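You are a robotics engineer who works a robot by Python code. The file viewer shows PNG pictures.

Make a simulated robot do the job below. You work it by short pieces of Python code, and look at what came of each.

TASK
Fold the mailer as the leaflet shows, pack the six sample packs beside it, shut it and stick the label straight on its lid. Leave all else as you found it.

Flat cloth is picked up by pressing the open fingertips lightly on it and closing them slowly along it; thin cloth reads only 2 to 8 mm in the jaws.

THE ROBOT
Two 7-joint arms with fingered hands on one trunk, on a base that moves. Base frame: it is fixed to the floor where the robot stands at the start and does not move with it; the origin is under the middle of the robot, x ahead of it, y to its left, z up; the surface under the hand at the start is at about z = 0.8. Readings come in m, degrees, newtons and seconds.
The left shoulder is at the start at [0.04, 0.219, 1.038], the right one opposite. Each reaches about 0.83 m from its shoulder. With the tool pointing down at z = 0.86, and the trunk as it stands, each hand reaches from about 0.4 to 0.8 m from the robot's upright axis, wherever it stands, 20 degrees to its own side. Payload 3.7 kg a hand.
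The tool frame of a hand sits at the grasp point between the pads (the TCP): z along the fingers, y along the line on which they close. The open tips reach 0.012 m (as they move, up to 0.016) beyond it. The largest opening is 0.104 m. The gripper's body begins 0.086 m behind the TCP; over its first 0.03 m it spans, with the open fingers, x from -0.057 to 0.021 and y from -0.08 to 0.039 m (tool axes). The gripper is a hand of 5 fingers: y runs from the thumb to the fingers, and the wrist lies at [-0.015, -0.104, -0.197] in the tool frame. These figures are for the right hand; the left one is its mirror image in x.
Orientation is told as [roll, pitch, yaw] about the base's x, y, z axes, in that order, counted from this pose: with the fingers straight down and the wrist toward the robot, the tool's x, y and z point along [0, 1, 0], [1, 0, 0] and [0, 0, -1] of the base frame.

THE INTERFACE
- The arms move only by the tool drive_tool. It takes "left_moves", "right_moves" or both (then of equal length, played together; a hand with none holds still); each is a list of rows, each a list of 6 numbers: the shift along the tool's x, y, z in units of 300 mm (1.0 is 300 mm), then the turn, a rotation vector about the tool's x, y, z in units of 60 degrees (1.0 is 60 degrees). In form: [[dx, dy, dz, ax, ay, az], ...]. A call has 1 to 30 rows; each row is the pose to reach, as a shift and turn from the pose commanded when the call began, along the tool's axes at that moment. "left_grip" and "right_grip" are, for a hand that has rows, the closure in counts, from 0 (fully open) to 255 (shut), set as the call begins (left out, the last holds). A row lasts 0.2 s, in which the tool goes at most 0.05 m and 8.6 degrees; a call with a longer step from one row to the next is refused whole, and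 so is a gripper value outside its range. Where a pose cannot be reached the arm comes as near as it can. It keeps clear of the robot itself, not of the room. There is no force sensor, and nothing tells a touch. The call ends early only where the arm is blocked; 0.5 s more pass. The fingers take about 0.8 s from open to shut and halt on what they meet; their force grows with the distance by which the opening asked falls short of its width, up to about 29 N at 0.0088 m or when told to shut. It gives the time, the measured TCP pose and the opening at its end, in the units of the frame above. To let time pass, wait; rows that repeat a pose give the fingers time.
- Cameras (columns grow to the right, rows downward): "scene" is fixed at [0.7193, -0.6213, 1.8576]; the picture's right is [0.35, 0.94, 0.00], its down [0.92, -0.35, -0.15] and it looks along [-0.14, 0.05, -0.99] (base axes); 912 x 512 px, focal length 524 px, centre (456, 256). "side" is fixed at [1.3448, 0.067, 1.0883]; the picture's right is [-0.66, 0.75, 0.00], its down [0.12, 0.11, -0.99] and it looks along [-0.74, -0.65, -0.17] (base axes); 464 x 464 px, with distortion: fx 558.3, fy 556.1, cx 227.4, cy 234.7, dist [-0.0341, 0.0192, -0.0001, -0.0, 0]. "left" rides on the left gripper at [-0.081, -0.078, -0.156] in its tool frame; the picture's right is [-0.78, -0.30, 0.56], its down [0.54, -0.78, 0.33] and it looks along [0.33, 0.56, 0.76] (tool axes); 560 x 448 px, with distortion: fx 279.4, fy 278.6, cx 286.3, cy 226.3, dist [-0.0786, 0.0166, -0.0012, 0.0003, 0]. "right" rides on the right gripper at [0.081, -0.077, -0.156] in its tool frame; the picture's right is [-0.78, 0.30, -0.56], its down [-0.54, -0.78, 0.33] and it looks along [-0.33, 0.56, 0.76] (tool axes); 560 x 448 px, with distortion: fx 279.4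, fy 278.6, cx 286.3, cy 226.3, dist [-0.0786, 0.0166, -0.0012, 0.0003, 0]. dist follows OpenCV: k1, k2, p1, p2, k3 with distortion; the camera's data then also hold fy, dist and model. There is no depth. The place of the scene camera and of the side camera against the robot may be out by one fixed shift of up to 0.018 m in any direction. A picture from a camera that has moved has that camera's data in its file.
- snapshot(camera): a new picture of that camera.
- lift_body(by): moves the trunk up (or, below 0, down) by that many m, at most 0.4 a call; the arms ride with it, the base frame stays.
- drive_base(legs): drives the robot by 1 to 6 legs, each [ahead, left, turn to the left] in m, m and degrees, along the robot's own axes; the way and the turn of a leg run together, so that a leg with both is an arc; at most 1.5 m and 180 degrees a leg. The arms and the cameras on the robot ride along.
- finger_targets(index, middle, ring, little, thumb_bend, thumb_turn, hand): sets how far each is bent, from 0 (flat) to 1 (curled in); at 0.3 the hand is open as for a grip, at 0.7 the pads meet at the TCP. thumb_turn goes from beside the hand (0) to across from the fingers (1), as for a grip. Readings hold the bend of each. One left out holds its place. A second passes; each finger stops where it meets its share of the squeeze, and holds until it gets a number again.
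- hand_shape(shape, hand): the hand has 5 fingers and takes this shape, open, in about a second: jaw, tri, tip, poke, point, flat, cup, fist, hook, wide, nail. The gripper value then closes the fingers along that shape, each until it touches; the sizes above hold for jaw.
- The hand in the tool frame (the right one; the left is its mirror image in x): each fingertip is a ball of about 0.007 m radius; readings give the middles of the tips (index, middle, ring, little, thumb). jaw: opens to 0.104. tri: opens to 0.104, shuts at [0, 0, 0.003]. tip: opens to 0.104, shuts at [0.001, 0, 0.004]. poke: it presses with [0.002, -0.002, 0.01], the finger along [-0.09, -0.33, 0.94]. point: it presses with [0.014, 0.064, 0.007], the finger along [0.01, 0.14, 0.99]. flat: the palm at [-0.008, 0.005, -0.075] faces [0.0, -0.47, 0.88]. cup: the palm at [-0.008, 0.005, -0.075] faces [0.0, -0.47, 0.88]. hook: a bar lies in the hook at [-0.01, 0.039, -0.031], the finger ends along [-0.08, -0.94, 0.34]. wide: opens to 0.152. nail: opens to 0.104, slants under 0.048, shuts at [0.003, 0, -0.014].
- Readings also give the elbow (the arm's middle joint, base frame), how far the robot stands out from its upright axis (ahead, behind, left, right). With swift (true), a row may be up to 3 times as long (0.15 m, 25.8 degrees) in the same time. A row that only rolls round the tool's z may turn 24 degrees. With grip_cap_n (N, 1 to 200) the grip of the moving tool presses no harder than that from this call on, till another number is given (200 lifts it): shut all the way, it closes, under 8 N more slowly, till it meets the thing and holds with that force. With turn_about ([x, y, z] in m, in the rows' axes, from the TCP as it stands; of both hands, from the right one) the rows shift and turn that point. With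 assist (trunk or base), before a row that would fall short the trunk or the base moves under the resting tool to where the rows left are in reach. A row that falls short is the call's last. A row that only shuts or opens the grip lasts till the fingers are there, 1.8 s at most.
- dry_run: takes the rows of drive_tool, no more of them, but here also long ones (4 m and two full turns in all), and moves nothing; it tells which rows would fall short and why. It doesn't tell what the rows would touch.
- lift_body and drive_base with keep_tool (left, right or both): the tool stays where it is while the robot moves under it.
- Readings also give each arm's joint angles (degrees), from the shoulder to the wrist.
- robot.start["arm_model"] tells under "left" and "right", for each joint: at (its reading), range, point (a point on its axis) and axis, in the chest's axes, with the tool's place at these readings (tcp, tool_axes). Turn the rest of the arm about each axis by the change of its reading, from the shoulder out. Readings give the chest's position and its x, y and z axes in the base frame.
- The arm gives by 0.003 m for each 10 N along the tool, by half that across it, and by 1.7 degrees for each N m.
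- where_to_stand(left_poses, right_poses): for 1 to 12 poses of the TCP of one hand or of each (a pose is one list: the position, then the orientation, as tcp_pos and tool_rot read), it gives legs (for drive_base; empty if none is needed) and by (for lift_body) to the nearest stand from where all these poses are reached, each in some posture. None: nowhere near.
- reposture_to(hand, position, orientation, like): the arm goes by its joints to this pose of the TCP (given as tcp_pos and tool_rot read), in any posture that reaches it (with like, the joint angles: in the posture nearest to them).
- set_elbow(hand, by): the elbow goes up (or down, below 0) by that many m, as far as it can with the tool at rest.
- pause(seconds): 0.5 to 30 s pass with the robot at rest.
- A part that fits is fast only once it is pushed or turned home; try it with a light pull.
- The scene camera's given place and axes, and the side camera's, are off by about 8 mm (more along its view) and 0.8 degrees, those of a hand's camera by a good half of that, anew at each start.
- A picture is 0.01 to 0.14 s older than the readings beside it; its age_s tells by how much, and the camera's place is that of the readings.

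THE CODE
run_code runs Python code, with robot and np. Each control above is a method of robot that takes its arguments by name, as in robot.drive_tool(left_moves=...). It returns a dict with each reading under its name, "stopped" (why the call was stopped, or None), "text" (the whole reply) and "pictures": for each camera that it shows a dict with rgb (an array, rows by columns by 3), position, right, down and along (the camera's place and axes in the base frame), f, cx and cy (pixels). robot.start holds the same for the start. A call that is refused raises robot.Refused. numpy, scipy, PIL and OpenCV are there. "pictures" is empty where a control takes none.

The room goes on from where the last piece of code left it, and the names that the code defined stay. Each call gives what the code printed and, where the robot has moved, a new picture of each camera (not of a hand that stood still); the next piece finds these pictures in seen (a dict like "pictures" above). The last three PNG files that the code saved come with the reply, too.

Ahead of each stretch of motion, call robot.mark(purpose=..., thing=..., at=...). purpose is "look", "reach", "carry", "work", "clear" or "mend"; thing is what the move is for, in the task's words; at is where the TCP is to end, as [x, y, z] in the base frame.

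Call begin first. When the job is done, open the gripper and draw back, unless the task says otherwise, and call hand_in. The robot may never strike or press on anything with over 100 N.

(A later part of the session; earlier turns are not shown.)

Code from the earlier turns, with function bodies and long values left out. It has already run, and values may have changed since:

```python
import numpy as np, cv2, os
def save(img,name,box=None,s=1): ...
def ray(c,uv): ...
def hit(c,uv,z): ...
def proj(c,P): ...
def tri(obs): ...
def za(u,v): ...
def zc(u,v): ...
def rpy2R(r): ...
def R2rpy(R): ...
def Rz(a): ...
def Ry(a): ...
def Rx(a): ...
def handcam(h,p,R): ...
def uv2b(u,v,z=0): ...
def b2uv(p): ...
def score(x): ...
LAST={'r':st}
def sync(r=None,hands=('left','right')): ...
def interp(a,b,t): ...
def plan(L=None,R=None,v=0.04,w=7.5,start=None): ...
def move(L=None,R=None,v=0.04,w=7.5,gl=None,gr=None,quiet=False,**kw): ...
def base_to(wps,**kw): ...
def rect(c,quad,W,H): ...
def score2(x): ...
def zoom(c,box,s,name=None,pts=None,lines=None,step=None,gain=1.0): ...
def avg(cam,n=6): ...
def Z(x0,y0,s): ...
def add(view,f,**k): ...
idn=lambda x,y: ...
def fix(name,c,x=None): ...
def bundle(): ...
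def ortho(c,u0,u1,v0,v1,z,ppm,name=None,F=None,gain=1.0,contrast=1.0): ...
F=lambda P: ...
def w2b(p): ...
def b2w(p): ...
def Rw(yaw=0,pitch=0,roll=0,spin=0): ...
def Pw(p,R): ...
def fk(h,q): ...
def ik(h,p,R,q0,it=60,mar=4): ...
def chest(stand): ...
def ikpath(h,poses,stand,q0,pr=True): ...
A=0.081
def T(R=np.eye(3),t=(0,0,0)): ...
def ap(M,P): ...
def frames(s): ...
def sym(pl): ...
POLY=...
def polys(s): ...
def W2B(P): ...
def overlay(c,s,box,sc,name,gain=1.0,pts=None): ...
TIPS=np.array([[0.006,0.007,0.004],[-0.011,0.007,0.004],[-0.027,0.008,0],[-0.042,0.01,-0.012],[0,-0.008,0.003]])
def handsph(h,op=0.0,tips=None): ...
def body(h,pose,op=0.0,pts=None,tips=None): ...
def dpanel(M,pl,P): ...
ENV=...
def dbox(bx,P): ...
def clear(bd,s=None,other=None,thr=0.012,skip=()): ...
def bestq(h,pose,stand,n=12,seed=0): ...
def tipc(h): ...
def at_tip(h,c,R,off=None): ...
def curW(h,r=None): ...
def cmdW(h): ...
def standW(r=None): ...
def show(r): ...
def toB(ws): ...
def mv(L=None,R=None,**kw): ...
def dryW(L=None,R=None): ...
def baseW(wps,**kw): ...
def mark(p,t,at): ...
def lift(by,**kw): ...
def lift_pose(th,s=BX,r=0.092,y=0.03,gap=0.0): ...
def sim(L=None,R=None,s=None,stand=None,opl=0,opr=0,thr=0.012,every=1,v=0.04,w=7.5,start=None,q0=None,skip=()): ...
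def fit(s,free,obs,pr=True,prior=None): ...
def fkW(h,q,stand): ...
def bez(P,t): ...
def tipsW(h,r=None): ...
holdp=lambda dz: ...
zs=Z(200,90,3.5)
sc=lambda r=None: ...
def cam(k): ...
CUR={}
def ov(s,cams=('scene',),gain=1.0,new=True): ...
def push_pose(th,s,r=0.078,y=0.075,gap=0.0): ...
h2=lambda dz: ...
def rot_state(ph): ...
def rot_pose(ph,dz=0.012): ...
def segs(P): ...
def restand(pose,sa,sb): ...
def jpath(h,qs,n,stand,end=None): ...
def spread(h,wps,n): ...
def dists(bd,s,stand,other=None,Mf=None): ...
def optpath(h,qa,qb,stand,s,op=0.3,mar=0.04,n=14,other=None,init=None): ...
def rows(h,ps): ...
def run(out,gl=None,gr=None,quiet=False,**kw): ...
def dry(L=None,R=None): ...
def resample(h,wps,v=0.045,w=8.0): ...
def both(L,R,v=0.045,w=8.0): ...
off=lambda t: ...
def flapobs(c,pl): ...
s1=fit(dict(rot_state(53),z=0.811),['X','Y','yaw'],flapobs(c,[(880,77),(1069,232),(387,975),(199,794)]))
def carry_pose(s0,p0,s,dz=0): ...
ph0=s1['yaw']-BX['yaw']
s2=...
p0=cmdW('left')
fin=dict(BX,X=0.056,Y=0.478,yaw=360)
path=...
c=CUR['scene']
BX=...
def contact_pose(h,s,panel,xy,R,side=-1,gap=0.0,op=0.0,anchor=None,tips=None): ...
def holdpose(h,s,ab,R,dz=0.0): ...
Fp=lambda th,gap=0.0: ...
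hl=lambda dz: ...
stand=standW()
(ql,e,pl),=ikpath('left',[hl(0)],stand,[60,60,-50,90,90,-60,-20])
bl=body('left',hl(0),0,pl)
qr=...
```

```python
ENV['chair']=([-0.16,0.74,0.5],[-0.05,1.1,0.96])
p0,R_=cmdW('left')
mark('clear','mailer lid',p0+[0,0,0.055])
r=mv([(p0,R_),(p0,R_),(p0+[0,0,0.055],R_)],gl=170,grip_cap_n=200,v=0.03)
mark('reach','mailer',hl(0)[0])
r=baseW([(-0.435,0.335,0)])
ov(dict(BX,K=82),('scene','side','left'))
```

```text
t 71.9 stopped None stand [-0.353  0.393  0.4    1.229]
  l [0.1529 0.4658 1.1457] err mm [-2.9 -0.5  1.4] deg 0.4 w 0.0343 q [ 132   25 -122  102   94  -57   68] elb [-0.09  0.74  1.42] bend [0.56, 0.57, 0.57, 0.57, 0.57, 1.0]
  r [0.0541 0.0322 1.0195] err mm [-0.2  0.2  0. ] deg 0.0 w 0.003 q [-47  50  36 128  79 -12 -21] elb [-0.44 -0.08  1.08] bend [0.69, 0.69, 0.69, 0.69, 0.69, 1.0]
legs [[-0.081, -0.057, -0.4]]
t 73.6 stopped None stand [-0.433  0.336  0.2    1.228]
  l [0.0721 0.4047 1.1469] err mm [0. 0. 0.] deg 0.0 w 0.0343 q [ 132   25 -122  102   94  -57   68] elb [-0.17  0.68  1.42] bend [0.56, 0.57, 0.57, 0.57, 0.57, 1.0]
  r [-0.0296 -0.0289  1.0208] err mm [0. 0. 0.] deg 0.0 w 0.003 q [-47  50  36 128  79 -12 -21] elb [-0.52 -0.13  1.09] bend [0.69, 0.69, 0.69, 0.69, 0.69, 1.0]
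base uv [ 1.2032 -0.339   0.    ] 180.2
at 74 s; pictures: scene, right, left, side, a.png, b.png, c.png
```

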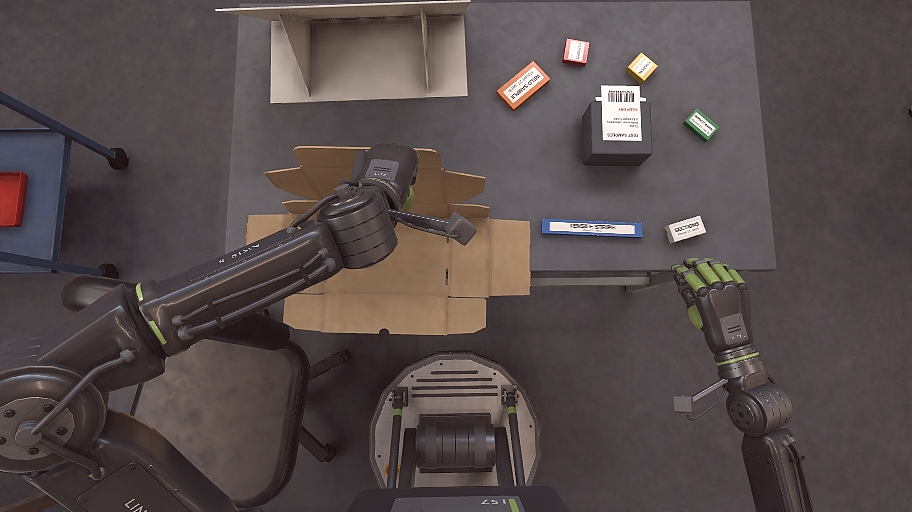

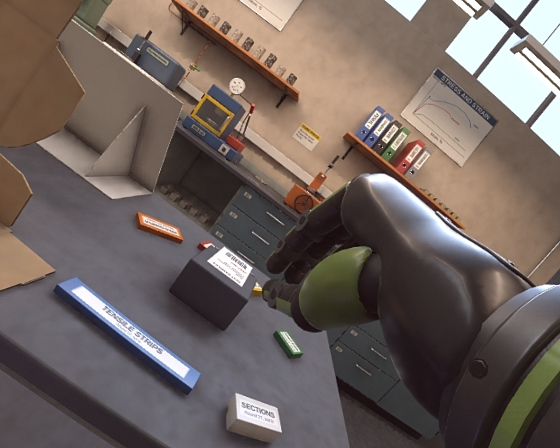

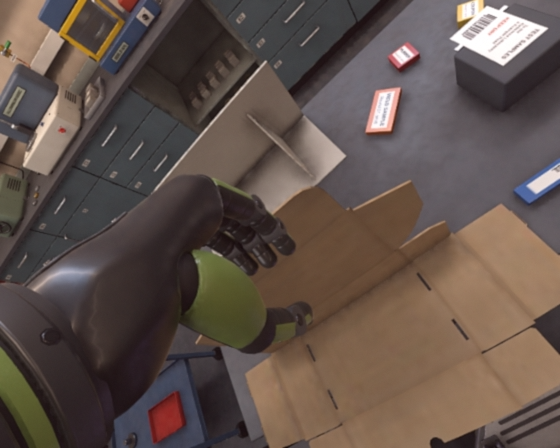

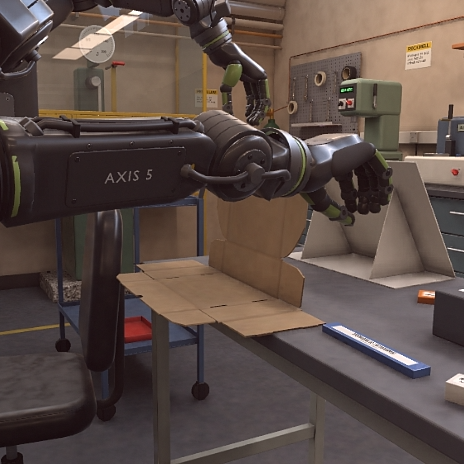

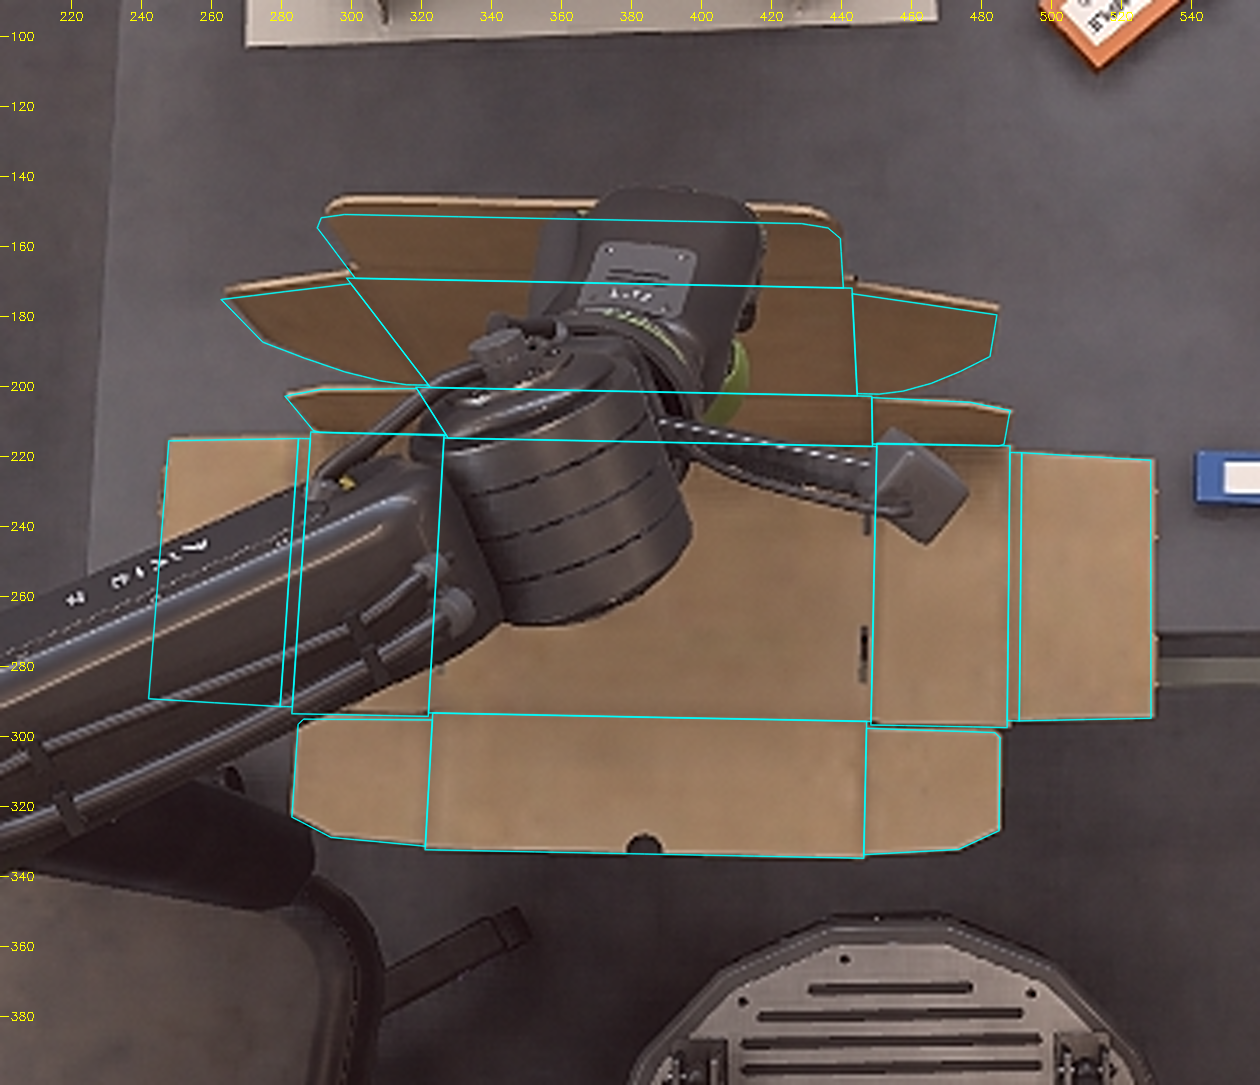

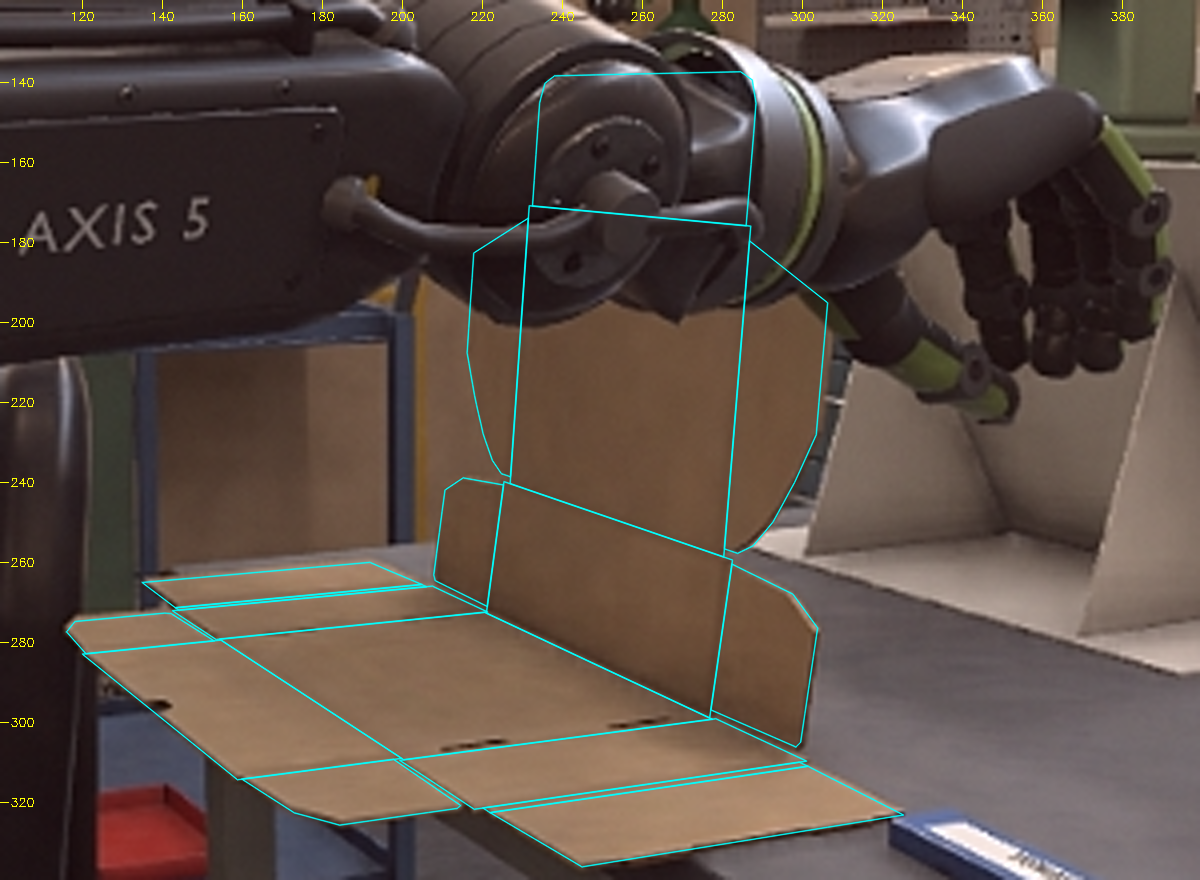

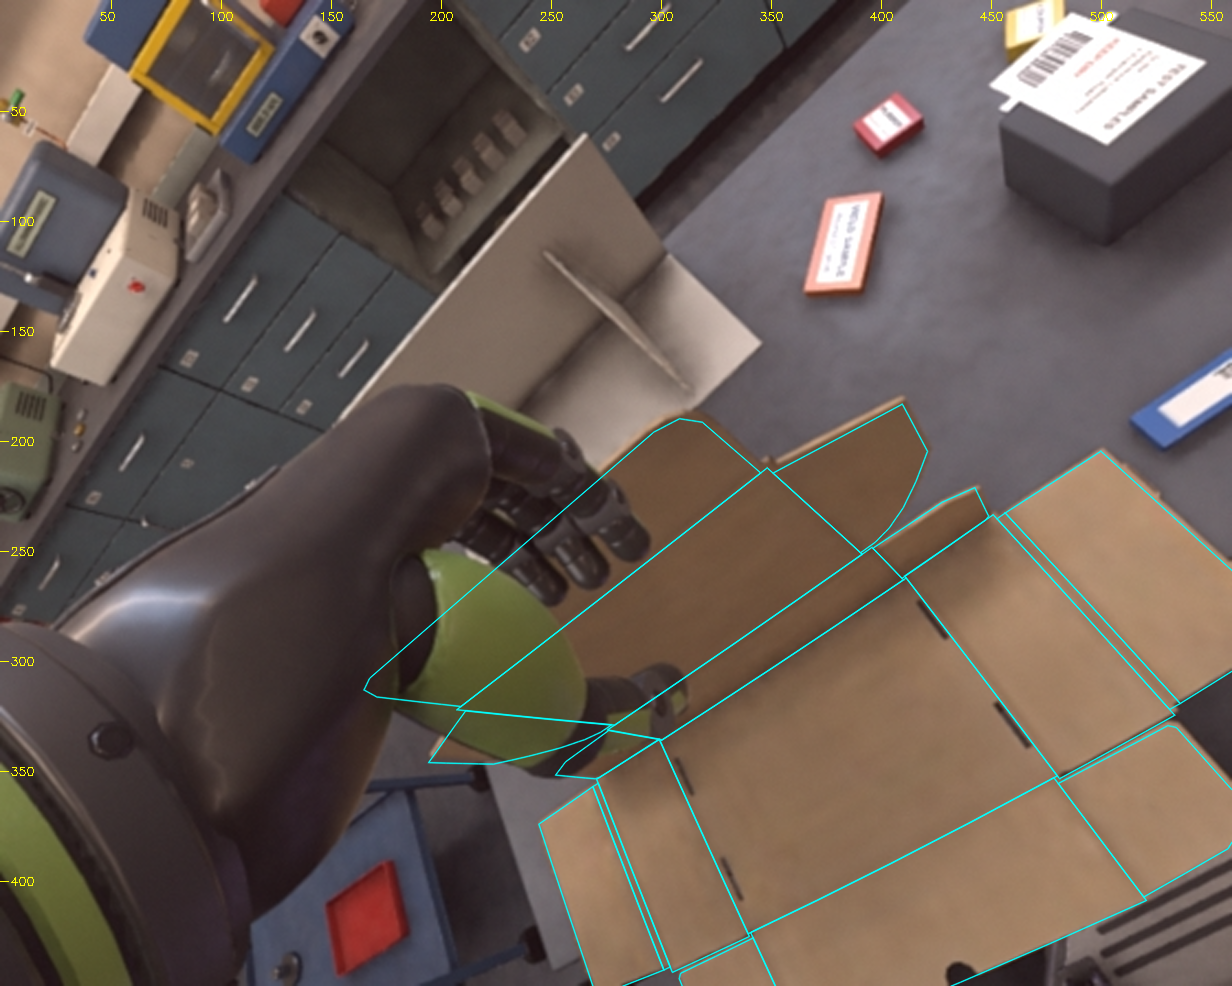

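```python
BX.update(K=82,lid=3.2)
stand=standW()
Fp=lambda th,gap=0.0:contact_pose('right',dict(BX,F=th),'F',(0.058,0.015),Rw(yaw=35,pitch=80-0.27*max(th,0),spin=55),gap=gap)
hl=lambda dz:holdpose('left',BX,(0.014,-0.01),Rw(yaw=-70,pitch=10),dz)
f0=Fp(0,0.008)
Lw=[(np.array([0.05,0.44,1.0]),Rw(-45,8)),hl(0.02)]
Rww=[(np.array([-0.09,0.16,0.90]),Rw(22,62,0,20)),(f0[0]+[-0.045,-0.09,-0.008],Rw(32,78,0,48)),(f0[0]+[-0.015,-0.02,-0.008],f0[1]),f0]
Lw,Rww=both(Lw,Rww);print(len(Lw))
q=sim(Lw,Rww,BX,every=2,v=0.049,w=8.5,thr=0.02)
fold=[Fp(t) for t in np.linspace(0,138,13)]
q=sim([hl(0)],fold,lambda f:dict(BX,F=138*f),every=2,start=dict(left=Lw[-1],right=f0),q0=q,thr=0.012,skip=('table','base'))
dryW(Lw[::2]+[hl(0)]*13,Rww[::2]+fold)
```

```text
14
0 l [0.069 0.409 1.129] [ 128   28 -119  105   88  -56   66]  | r [-0.041  0.006  0.998] [-44  42  27 130  73  -9 -21] 
2 l [0.064 0.418 1.092] [ 119   36 -115  111   77  -53   61]  | r [-0.063  0.076  0.954] [-43  35   8 130  67   8 -27] 
4 l [0.058 0.427 1.056] [ 110   42 -111  114   69  -47   53]  | r [-0.085  0.146  0.909] [-39  33 -14 122  58  27 -25] 
6 l [0.053 0.435 1.019] [ 101   48 -109  115   66  -40   40]  | r [-0.105  0.214  0.862] [-32  26 -30 110  50  41 -18] 
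8 l [0.051 0.443 0.974] [  93   50 -108  111   69  -31   23]  | r [-0.125  0.283  0.814] [-25  17 -41  92  45  54  -8] eFR/tip:1
10 l [0.052 0.45  0.919] [  85   50 -108  104   84  -24   -3]  | r [-0.144  0.351  0.766] [-18   5 -49  67  41  69   4] 
12 l [0.053 0.457 0.864] [  73   48 -101   94  105  -25  -38]  | r [-0.127  0.427  0.751] [ -8  -8 -54  46  45  76  12] 
13 l [0.054 0.461 0.837] [ 66  46 -95  87 112 -29 -53] base/tip:20 | r [-0.105  0.462  0.759] [ -3 -14 -57  40  49  77  11] F/fing:8
0 l [0.054 0.461 0.817] [ 62  45 -93  85 113 -29 -56]  | r [-0.105  0.462  0.767] [ -4 -12 -59  44  52  76   9] F/fing:0
2 l [0.054 0.461 0.817] [ 61  45 -91  85 111 -30 -55]  | r [-0.111  0.463  0.803] [-10  -6 -60  68  58  64  -9] F/tip:7 F/fing:0
4 l [0.054 0.461 0.817] [ 60  45 -89  85 110 -31 -55]  | r [-0.101  0.462  0.834] [-14  -4 -58  82  67  55 -26] F/tip:2 F/fing:0
6 l [0.054 0.461 0.817] [ 59  45 -88  85 108 -31 -54]  | r [-0.079  0.462  0.856] [-14  -6 -55  91  79  49 -44] F/tip:0 F/fing:1
8 l [0.054 0.461 0.817] [ 58  45 -86  85 107 -32 -54]  | r [-0.055  0.461  0.865] [-12  -7 -53  95  93  48 -61] F/tip:0 F/fing:5
10 l [0.054 0.461 0.817] [ 57  45 -85  85 106 -33 -53]  | r [-0.032  0.46   0.865] [ -6  -8 -53  96 107  53 -73] F/tip:0 F/fing:10
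12 l [0.054 0.461 0.817] [ 56  45 -84  85 105 -33 -53] F/thumb:10 | r [-0.012  0.46   0.856] [  0  -8 -54  94 117  58 -81] F/tip:0
DRY: right hand would fall short: row 8 (row 8: the arm would meet the robot's body; short by 0.034 m and 1.0 degrees; another posture of the arm reaches the last pose; with assist the robot looks for a place from which the rows are in reach)
at 74 s; pictures: scene, side
```

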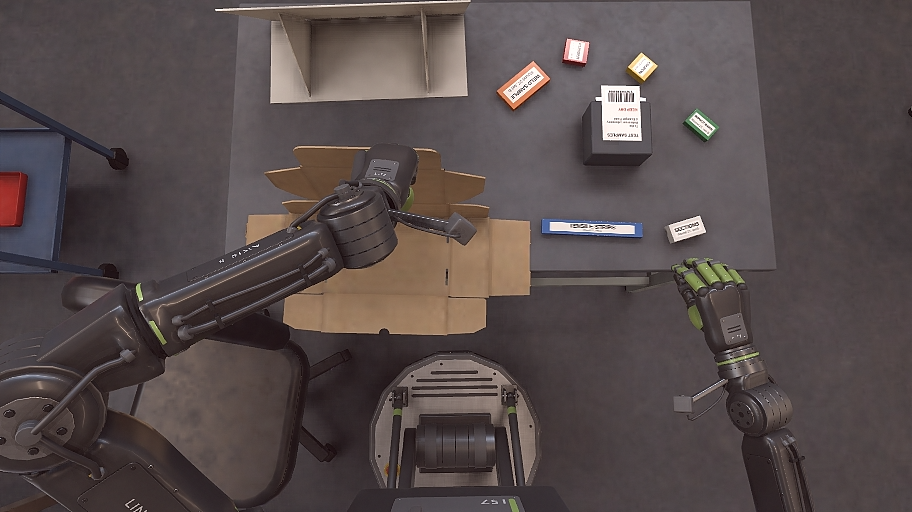

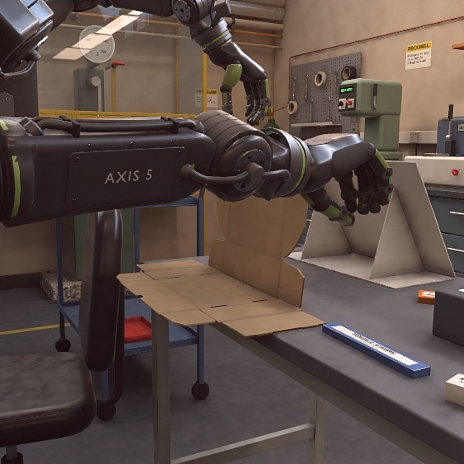

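```python
Fp=lambda th,gap=0.0:contact_pose('right',dict(BX,F=th),'F',(0.056,0.055),Rw(yaw=48-0.1*th,pitch=86-0.3*max(th,0),spin=42),gap=gap)
hl=lambda dz:holdpose('left',BX,(0.014,-0.04),Rw(yaw=-70,pitch=10),dz)
f0=Fp(0,0.006)
Lw=[(np.array([0.05,0.425,1.0]),Rw(-45,8)),hl(0.012)]
Rww=[(np.array([-0.12,0.13,0.89]),Rw(28,66,0,15)),(f0[0]+[-0.06,-0.14,-0.005],Rw(40,82,0,33)),(f0[0]+[-0.018,-0.035,-0.008],f0[1]),f0]
Lw,Rww=both(Lw,Rww,v=0.04);print(len(Lw))
q=sim(Lw,Rww,BX,every=2,v=0.049,w=8.5,thr=0.02)
fold=[Fp(t) for t in np.linspace(0,138,13)]
q=sim([hl(0)],fold,lambda f:dict(BX,F=138*f),every=2,start=dict(left=Lw[-1],right=f0),q0=q,thr=0.012,skip=('table','base'))
ok=dryW(Lw+[hl(0)]*13,Rww+fold) and all(clear(body('right',p,0),BX,None,0.004)=='' for p in Rww)
print(ok)
if ok:
    mark('reach','mailer front wall',f0[0])
    r=mv(Lw,Rww,v=0.049,w=8.5,gl=250)
```

```text
15
0 l [0.069 0.407 1.129] [ 128   28 -119  105   88  -56   67]  | r [-0.045 -0.001  0.998] [-43  40  30 129  97 -13 -47] 
2 l [0.064 0.412 1.092] [ 119   35 -115  111   77  -53   62]  | r [-0.077  0.054  0.953] [-37  11  27 126 111 -31 -77] 
4 l [0.058 0.417 1.055] [ 110   41 -111  114   69  -47   54]  | r [-0.108  0.109  0.907] [-37  -6  25 117 122 -47 -99] 
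6 l [0.053 0.422 1.019] [ 101   45 -109  114   64  -40   43]  | r [-0.13   0.165  0.858] [ -37  -12   20  104  131  -57 -113] 
8 l [0.05  0.426 0.976] [  93   48 -108  112   65  -32   29]  | r [-0.147  0.222  0.807] [ -33  -14   16   87  138  -68 -122] 
10 l [0.051 0.428 0.927] [  86   47 -108  105   73  -25   11]  | r [-0.164  0.279  0.756] [ -24  -15   15   62  141  -82 -129] 
12 l [0.052 0.429 0.878] [  78   45 -106   97   91  -21  -18]  | r [-0.137  0.35   0.752] [ -17  -18    9   52  142  -80 -130] 
14 l [0.053 0.431 0.829] [ 66  42 -97  87 108 -26 -47] table/tip:14 base/tip:12 | r [-0.105  0.421  0.759] [  -9  -19   -2   41  151  -77 -137] ERR0.005 F/fing:6 eFR/fing:15
0 l [0.053 0.431 0.817] [ 64  41 -96  85 108 -26 -49]  | r [-0.105  0.421  0.767] [ -11  -19   -4   45  152  -74 -136] ERR0.003 F/fing:0 eFR/fing:8
2 l [0.053 0.431 0.817] [ 63  41 -94  85 106 -27 -48]  | r [-0.111  0.421  0.801] [ -25  -19  -11   70  152  -56 -137] F/tip:8 F/fing:0 eFR/fing:10
4 l [0.053 0.431 0.817] [ 62  41 -92  85 105 -28 -48]  | r [-0.101  0.421  0.833] [ -31  -19  -16   86  151  -39 -139] F/tip:2 F/fing:0 eFR/fing:6
6 l [0.053 0.431 0.817] [ 61  41 -91  85 104 -29 -47]  | r [-0.08   0.42   0.853] [ -33  -19  -20   96  152  -23 -143] ERR0.006 F/tip:0 F/fing:0 eFR/fing:7
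8 l [0.053 0.431 0.817] [ 60  41 -89  85 103 -29 -47]  | r [-0.061  0.42   0.862] [ -32  -19  -21  101  150  -11 -146] ERR0.024 F/tip:0 F/fing:5
10 l [0.053 0.431 0.817] [ 59  41 -88  85 102 -30 -47]  | r [-0.038  0.42   0.864] [-23 -12 -33 103  95  18 -84] F/tip:0 F/fing:11
12 l [0.053 0.431 0.817] [ 58  41 -87  85 101 -31 -46] F/thumb:10 | r [-0.016  0.419  0.855] [-13  -8 -40 101 114  34 -97] F/tip:0
DRY: right hand would fall short: row 23 (row 23: the arm would meet the robot's body; short by 0.008 m and 2.0 degrees; another posture of the arm reaches the last pose; with assist the robot looks for a place from which the rows are in reach)
False
at 74 s; pictures: scene, side
```

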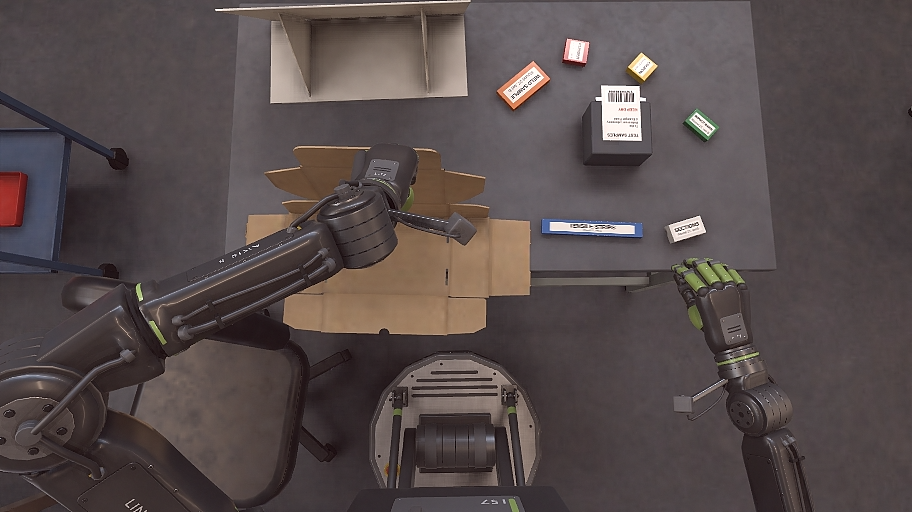

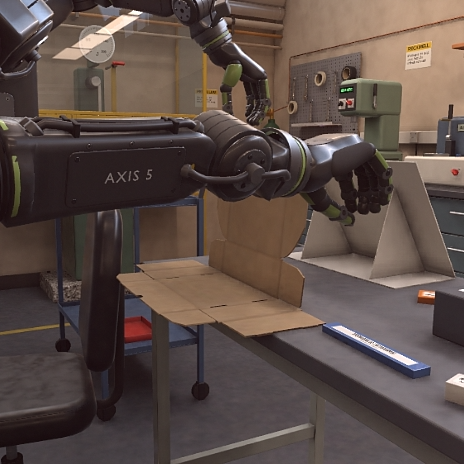

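```python
qa=np.array(LAST['r']['right_joint angles']);fa=(f0[0]+[-0.03,-0.045,-0.008],f0[1])
(qb,e,_),=ikpath('right',[fa],stand,[-10,15,-65,45,55,70,-5])
J=jpath('right',[qa,(qa+qb)/2+[-8,0,0,15,-10,0,0],qb],24,stand,fa)
Lw,Rww=both([(np.array([0.05,0.425,1.0]),Rw(-45,8)),hl(0.012)],J+[f0],v=0.04);print(len(Lw))
q=sim(Lw,Rww,BX,every=2,v=0.049,w=8.5,thr=0.02)
q=sim([hl(0)],fold,lambda f:dict(BX,F=138*f),every=2,start=dict(left=Lw[-1],right=f0),q0=q,thr=0.012,skip=('table','base'))
ok=dryW(Lw+[hl(0)]*7,Rww+fold[::2]) and all(clear(body('right',p,0),BX,None,0.004)=='' for p in Rww)
print(ok)
if ok:
    mark('reach','mailer front wall',f0[0])
    r=mv(Lw,Rww,v=0.049,w=8.5,gl=250)
```

```text
[-0.135  0.376  0.751] err 0.000 [  0   6 -70  47  45  83  18] elb [-0.38  0.1   0.91] wr [-0.31  0.26  0.68]
17
0 l [0.07  0.407 1.131] [ 128   28 -119  105   88  -57   67]  | r [-0.027 -0.036  0.985] [-43  44  28 124  82  -7 -26] 
2 l [0.065 0.411 1.098] [ 120   34 -114  110   78  -54   63]  | r [-0.03  -0.027  0.908] [-40  45   9 115  77  15 -18] 
4 l [0.06  0.416 1.066] [ 112   39 -111  113   70  -50   56]  | r [-0.038  0.012  0.842] [-33  39  -7 106  70  28 -11] 
6 l [0.055 0.42  1.034] [ 104   44 -109  114   65  -44   48]  | r [-0.049  0.07   0.792] [-27  32 -19  96  63  37  -5] 
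8 l [0.05  0.425 1.002] [  97   47 -107  114   64  -37   36]  | r [-0.062  0.139  0.76 ] [-22  25 -29  87  56  46   2] 
10 l [0.051 0.426 0.959] [  89   48 -107  110   67  -30   23]  | r [-0.079  0.213  0.742] [-17  19 -38  77  50  54   8] 
12 l [0.051 0.428 0.916] [  83   47 -106  104   77  -25    4]  | r [-0.1    0.288  0.738] [-13  12 -46  66  43  64  14] 
14 l [0.052 0.43  0.872] [  76   45 -104   96   93  -22  -21]  | r [-0.127  0.359  0.747] [ -7   6 -54  51  34  75  21] 
16 l [0.053 0.431 0.829] [ 65  42 -96  87 107 -27 -47] table/tip:14 base/tip:12 | r [-0.105  0.421  0.759] [  0  -3 -57  41  32  77  22] F/fing:6 eFR/fing:15
0 l [0.053 0.431 0.817] [ 63  41 -94  85 107 -27 -48]  | r [-0.105  0.421  0.767] [ -1  -1 -57  45  33  75  20] F/fing:0 eFR/fing:8
2 l [0.053 0.431 0.817] [ 62  41 -93  85 105 -28 -48]  | r [-0.111  0.421  0.801] [ -9   5 -54  70  37  58   6] F/tip:8 F/fing:0 eFR/fing:10
4 l [0.053 0.431 0.817] [ 61  41 -91  85 104 -28 -47]  | r [-0.101  0.421  0.833] [-15   6 -49  86  43  43  -8] F/tip:2 F/fing:0 eFR/fing:6
6 l [0.053 0.431 0.817] [ 60  41 -90  85 103 -29 -47]  | r [-0.08   0.42   0.853] [-20   1 -42  96  50  29 -24] F/tip:0 F/fing:0 eFR/fing:7
8 l [0.053 0.431 0.817] [ 59  41 -88  85 102 -30 -47]  | r [-0.061  0.42   0.862] [-24  -8 -34 101  60  17 -43] F/tip:0 F/fing:5
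10 l [0.053 0.431 0.817] [ 59  41 -87  85 101 -30 -46]  | r [-0.038  0.42   0.864] [-22 -12 -33 103  95  18 -84] F/tip:0 F/fing:11
12 l [0.053 0.431 0.817] [ 58  41 -86  85 101 -31 -46] F/thumb:10 | r [-0.016  0.419  0.855] [-13  -8 -40 101 114  34 -97] F/tip:0
DRY: right hand would fall short: row 22 (row 22: the arm would meet the robot's body; short by 0.016 m and 5.0 degrees; another posture of the arm reaches the last pose; with assist the robot looks for a place from which the rows are in reach)
False
at 74 s; pictures: scene, side
```

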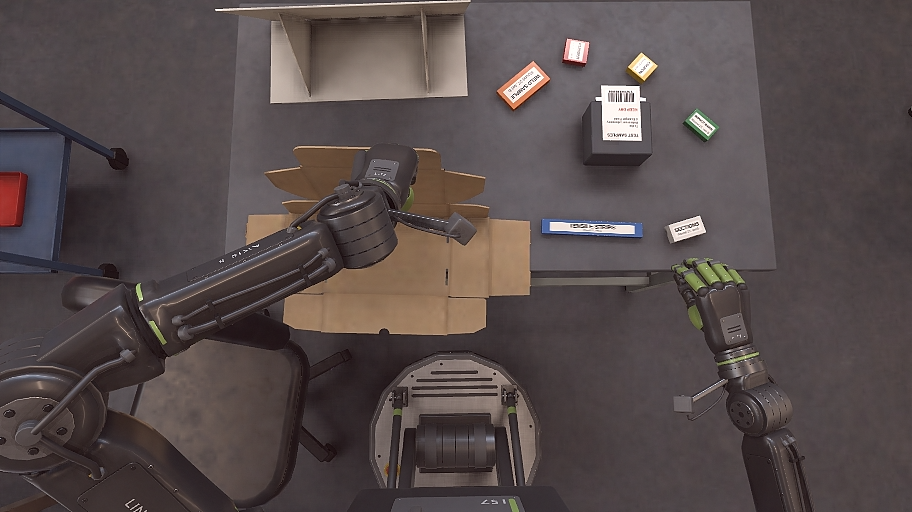

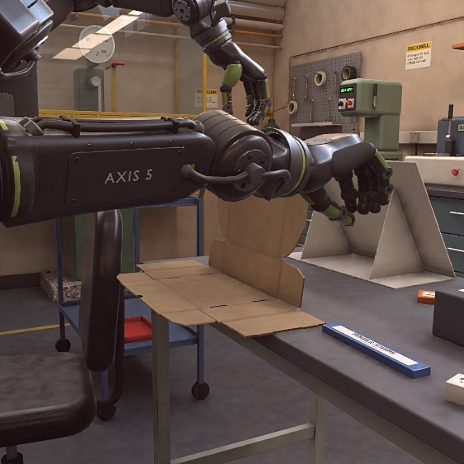

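```python
def mkF(y1,p1,s1): return lambda th,gap=0.0:contact_pose('right',dict(BX,F=th),'F',(0.056,0.055),Rw(yaw=48+(y1-48)*th/138,pitch=86+(p1-86)*th/138,spin=42+(s1-42)*th/138),gap=gap)
qs0=ikpath('right',Rww,stand,qa,False)[-1][0]
for par in[(50,50,42),(60,55,42),(45,50,0),(35,50,-10),(55,55,10),(25,55,10),(40,60,20)]:
    F_=mkF(*par);fold=[F_(t) for t in np.linspace(0,138,13)]
    o=ikpath('right',fold,stand,qs0,False);print(par,[o[i][0].round().astype(int).tolist() for i in(4,8,12)],clear(body('right',fold[8],0),dict(BX,F=92),None,0.005),'/',clear(body('right',fold[12],0),dict(BX,F=138),body('left',hl(0)),0.01))
    dryW(Lw+[hl(0)]*13,Rww+fold)
```

```text
(50, 50, 42) [[-12, 9, -51, 85, 41, 43, -1], [-19, 2, -37, 101, 51, 13, -24], [-19, -14, -22, 104, 18, -13, -7]] F/tip:0 F/fing:3 / F/tip:0
DRY: right hand would fall short: row 28 (row 28: the arm would meet the robot's body; short by 0.009 m and 2.0 degrees; another posture of the arm reaches the last pose; with assist the robot looks for a place from which the rows are in reach)
(60, 55, 42) [[-10, 11, -53, 84, 39, 44, 4], [-13, 11, -43, 100, 47, 16, -10], [-12, 1, -28, 102, 45, -11, -16]] F/tip:0 F/fing:1 / F/tip:0
DRY: every row is in reach
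(45, 50, 0) [[-9, 12, -54, 82, 34, 46, -5], [-10, 14, -46, 99, 35, 19, -20], [0, 15, -43, 100, 35, -3, -23]] F/tip:0 / F/tip:0
DRY: every row is in reach
(35, 50, -10) [[-10, 10, -53, 82, 33, 48, -8], [-12, 11, -45, 99, 34, 20, -27], [-5, 9, -38, 100, 31, -5, -35]] F/tip:0 / F/tip:0
DRY: every row is in reach
(55, 55, 10) [[-7, 13, -55, 81, 34, 47, 1], [-6, 18, -50, 97, 35, 24, -9], [8, 22, -53, 96, 35, 8, -7]] F/tip:0 F/fing:4 / F/tip:0
DRY: every row is in reach
(25, 55, 10) [[-12, 6, -52, 80, 36, 51, -8], [-16, 3, -43, 93, 41, 31, -31], [-16, -7, -33, 94, 49, 15, -54]] F/tip:0 / F/tip:0
DRY: every row is in reach
(40, 60, 20) [[-10, 9, -53, 80, 36, 51, -2], [-12, 8, -46, 93, 40, 32, -17], [-9, 4, -39, 94, 43, 16, -28]] F/tip:0 / F/tip:0
DRY: every row is in reach
at 74 s; pictures: scene, side
```

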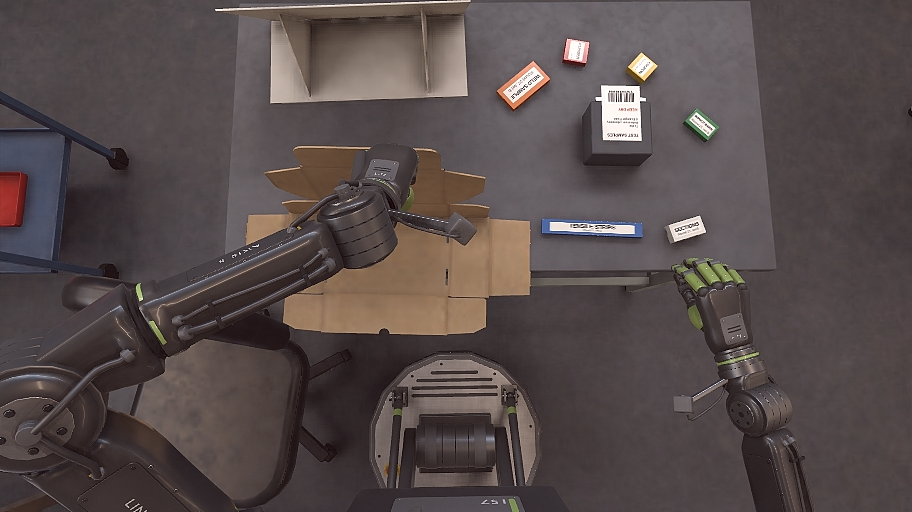

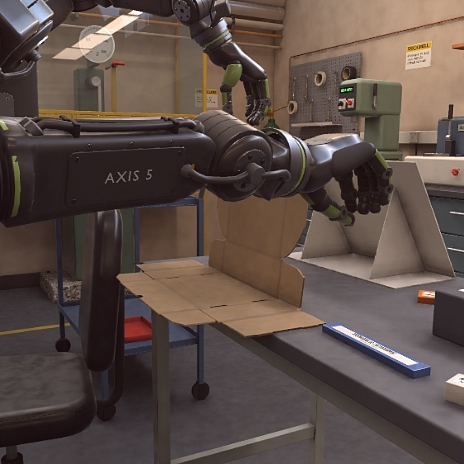

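```python
Fp=mkF(45,50,0)
mark('reach','mailer front wall',f0[0])
r=mv(Lw,Rww,v=0.049,w=8.5,gl=250)
e0=curW('left')[0]-cmdW('left')[0]
hoff=lambda ps,e:(ps[0]-e,ps[1])
r=mv([hoff(hl(-0.006),e0)],v=0.007)
print(tipsW('left'));print(tipsW('right'))
ov(BX,('right',))
```

```text
t 78.2 stopped None stand [-0.431  0.34   0.2    1.23 ]
  l [0.0545 0.4309 0.8265] err mm [ 1.9 -0.2 -2.6] deg 0.3 w 0.0035 q [  70   41 -104   86  115  -23  -51] elb [-0.16  0.75  1.14] bend [0.7, 0.69, 0.7, 0.69, 0.69, 1.0]
  r [-0.103   0.422   0.7586] err mm [ 1.6  1.3 -0.9] deg 0.5 w 0.003 q [  1  -3 -58  40  34  78  22] elb [-0.38  0.15  0.91] bend [0.69, 0.69, 0.69, 0.69, 0.69, 1.0]
t 79.2 stopped None stand [-0.431  0.34   0.2    1.23 ]
  l [0.0529 0.43   0.8161] err mm [ 2.1 -1.2  2.3] deg 0.1 w 0.0037 q [  68   41 -102   85  115  -22  -53] elb [-0.16  0.75  1.13] bend [0.7, 0.69, 0.7, 0.69, 0.68, 1.0]
  r [-0.1042  0.4214  0.7572] err mm [ 0.4  0.7 -2.3] deg 0.4 w 0.003 q [  1  -3 -58  40  34  78  22] elb [-0.38  0.15  0.91] bend [0.69, 0.69, 0.69, 0.69, 0.69, 1.0]
[[0.0509 0.4202 0.8136]
 [0.065  0.4265 0.8136]
 [0.0812 0.4312 0.8172]
 [0.0949 0.4368 0.8298]
 [0.0512 0.437  0.8133]]
[[-0.1001  0.4243  0.7665]
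 [-0.0917  0.4144  0.7559]
 [-0.085   0.403   0.7458]
 [-0.0843  0.3861  0.7383]
 [-0.107   0.4269  0.7502]]
at 79 s; pictures: scene, right, left, side, a.png
```

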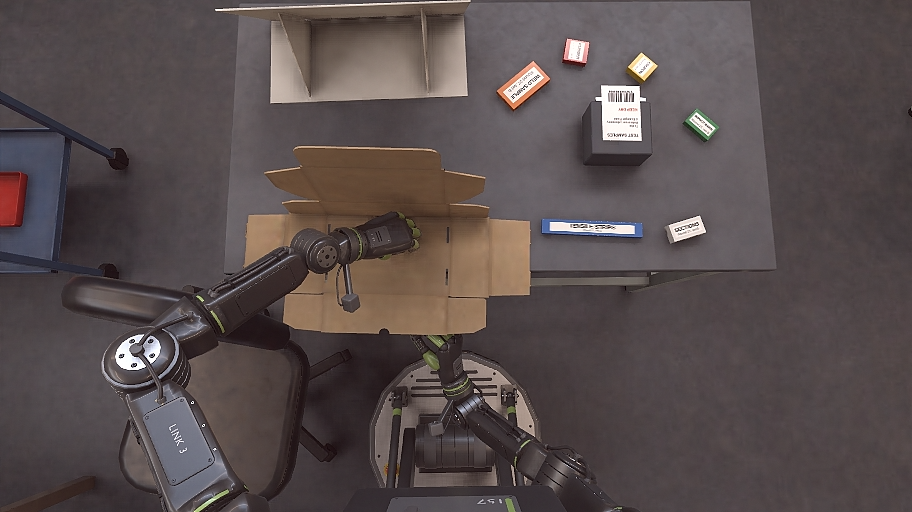

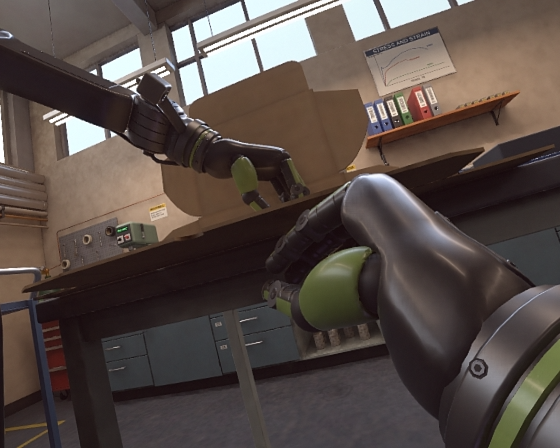

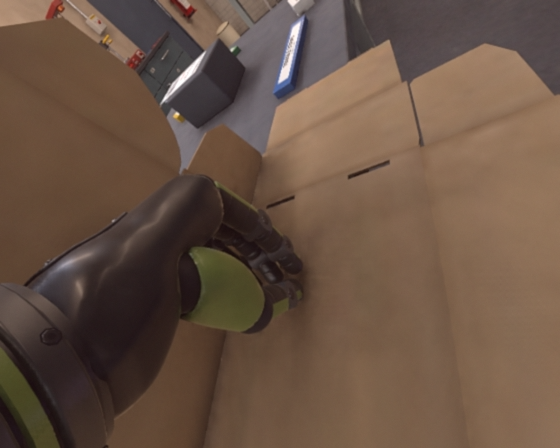

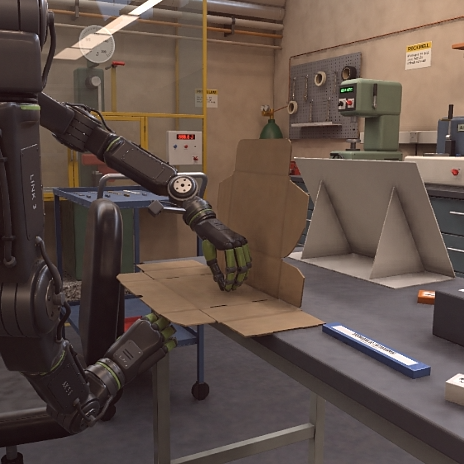

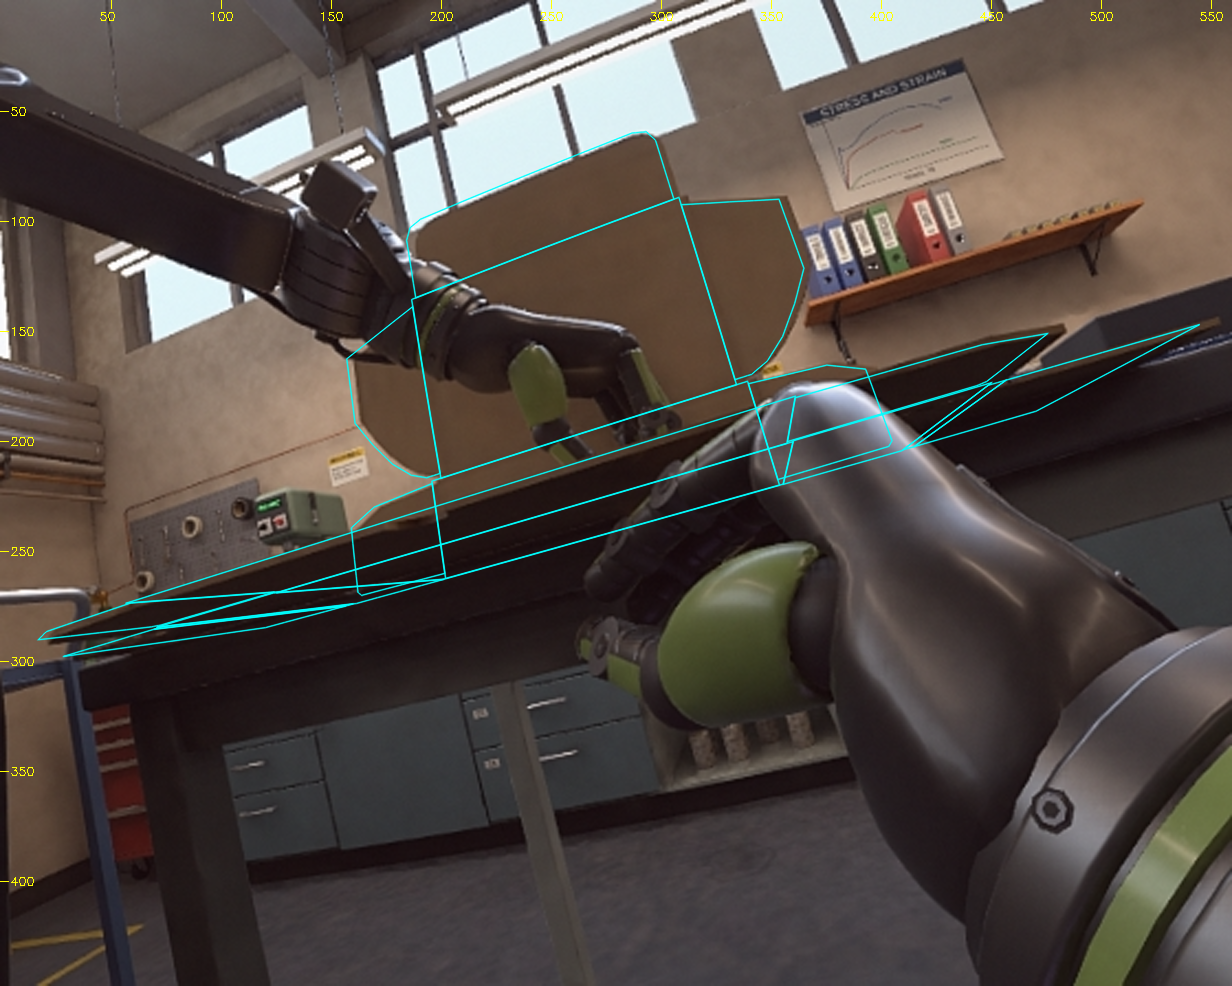

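```python
er=np.array([0.0004,0.0007,-0.002])
fold=[hoff(Fp(t),er) for t in np.linspace(0,138,14)]
mark('work','mailer front wall',fold[-1][0])
r=mv([hoff(hl(-0.0075),e0)],fold,v=0.024)
ov(dict(BX,F=138),('scene','side','left'))
```

```text
t 82.7 stopped None stand [-0.432  0.34   0.2    1.228]
  l [0.0563 0.4296 0.8173] err mm [ 5.6 -1.6  5. ] deg 0.5 w 0.0046 q [  68   40 -102   85  115  -22  -53] elb [-0.16  0.75  1.13] bend [0.7, 0.69, 0.7, 0.69, 0.67, 1.0]
  r [-0.0185  0.4148  0.856 ] err mm [-1.   0.1  0.5] deg 0.3 w 0.0028 q [  0  15 -42 101  32  -4 -21] elb [-0.38  0.05  0.92] bend [0.69, 0.69, 0.7, 0.69, 0.69, 1.0]
at 83 s; pictures: scene, right, left, side, a.png, b.png, c.png
```

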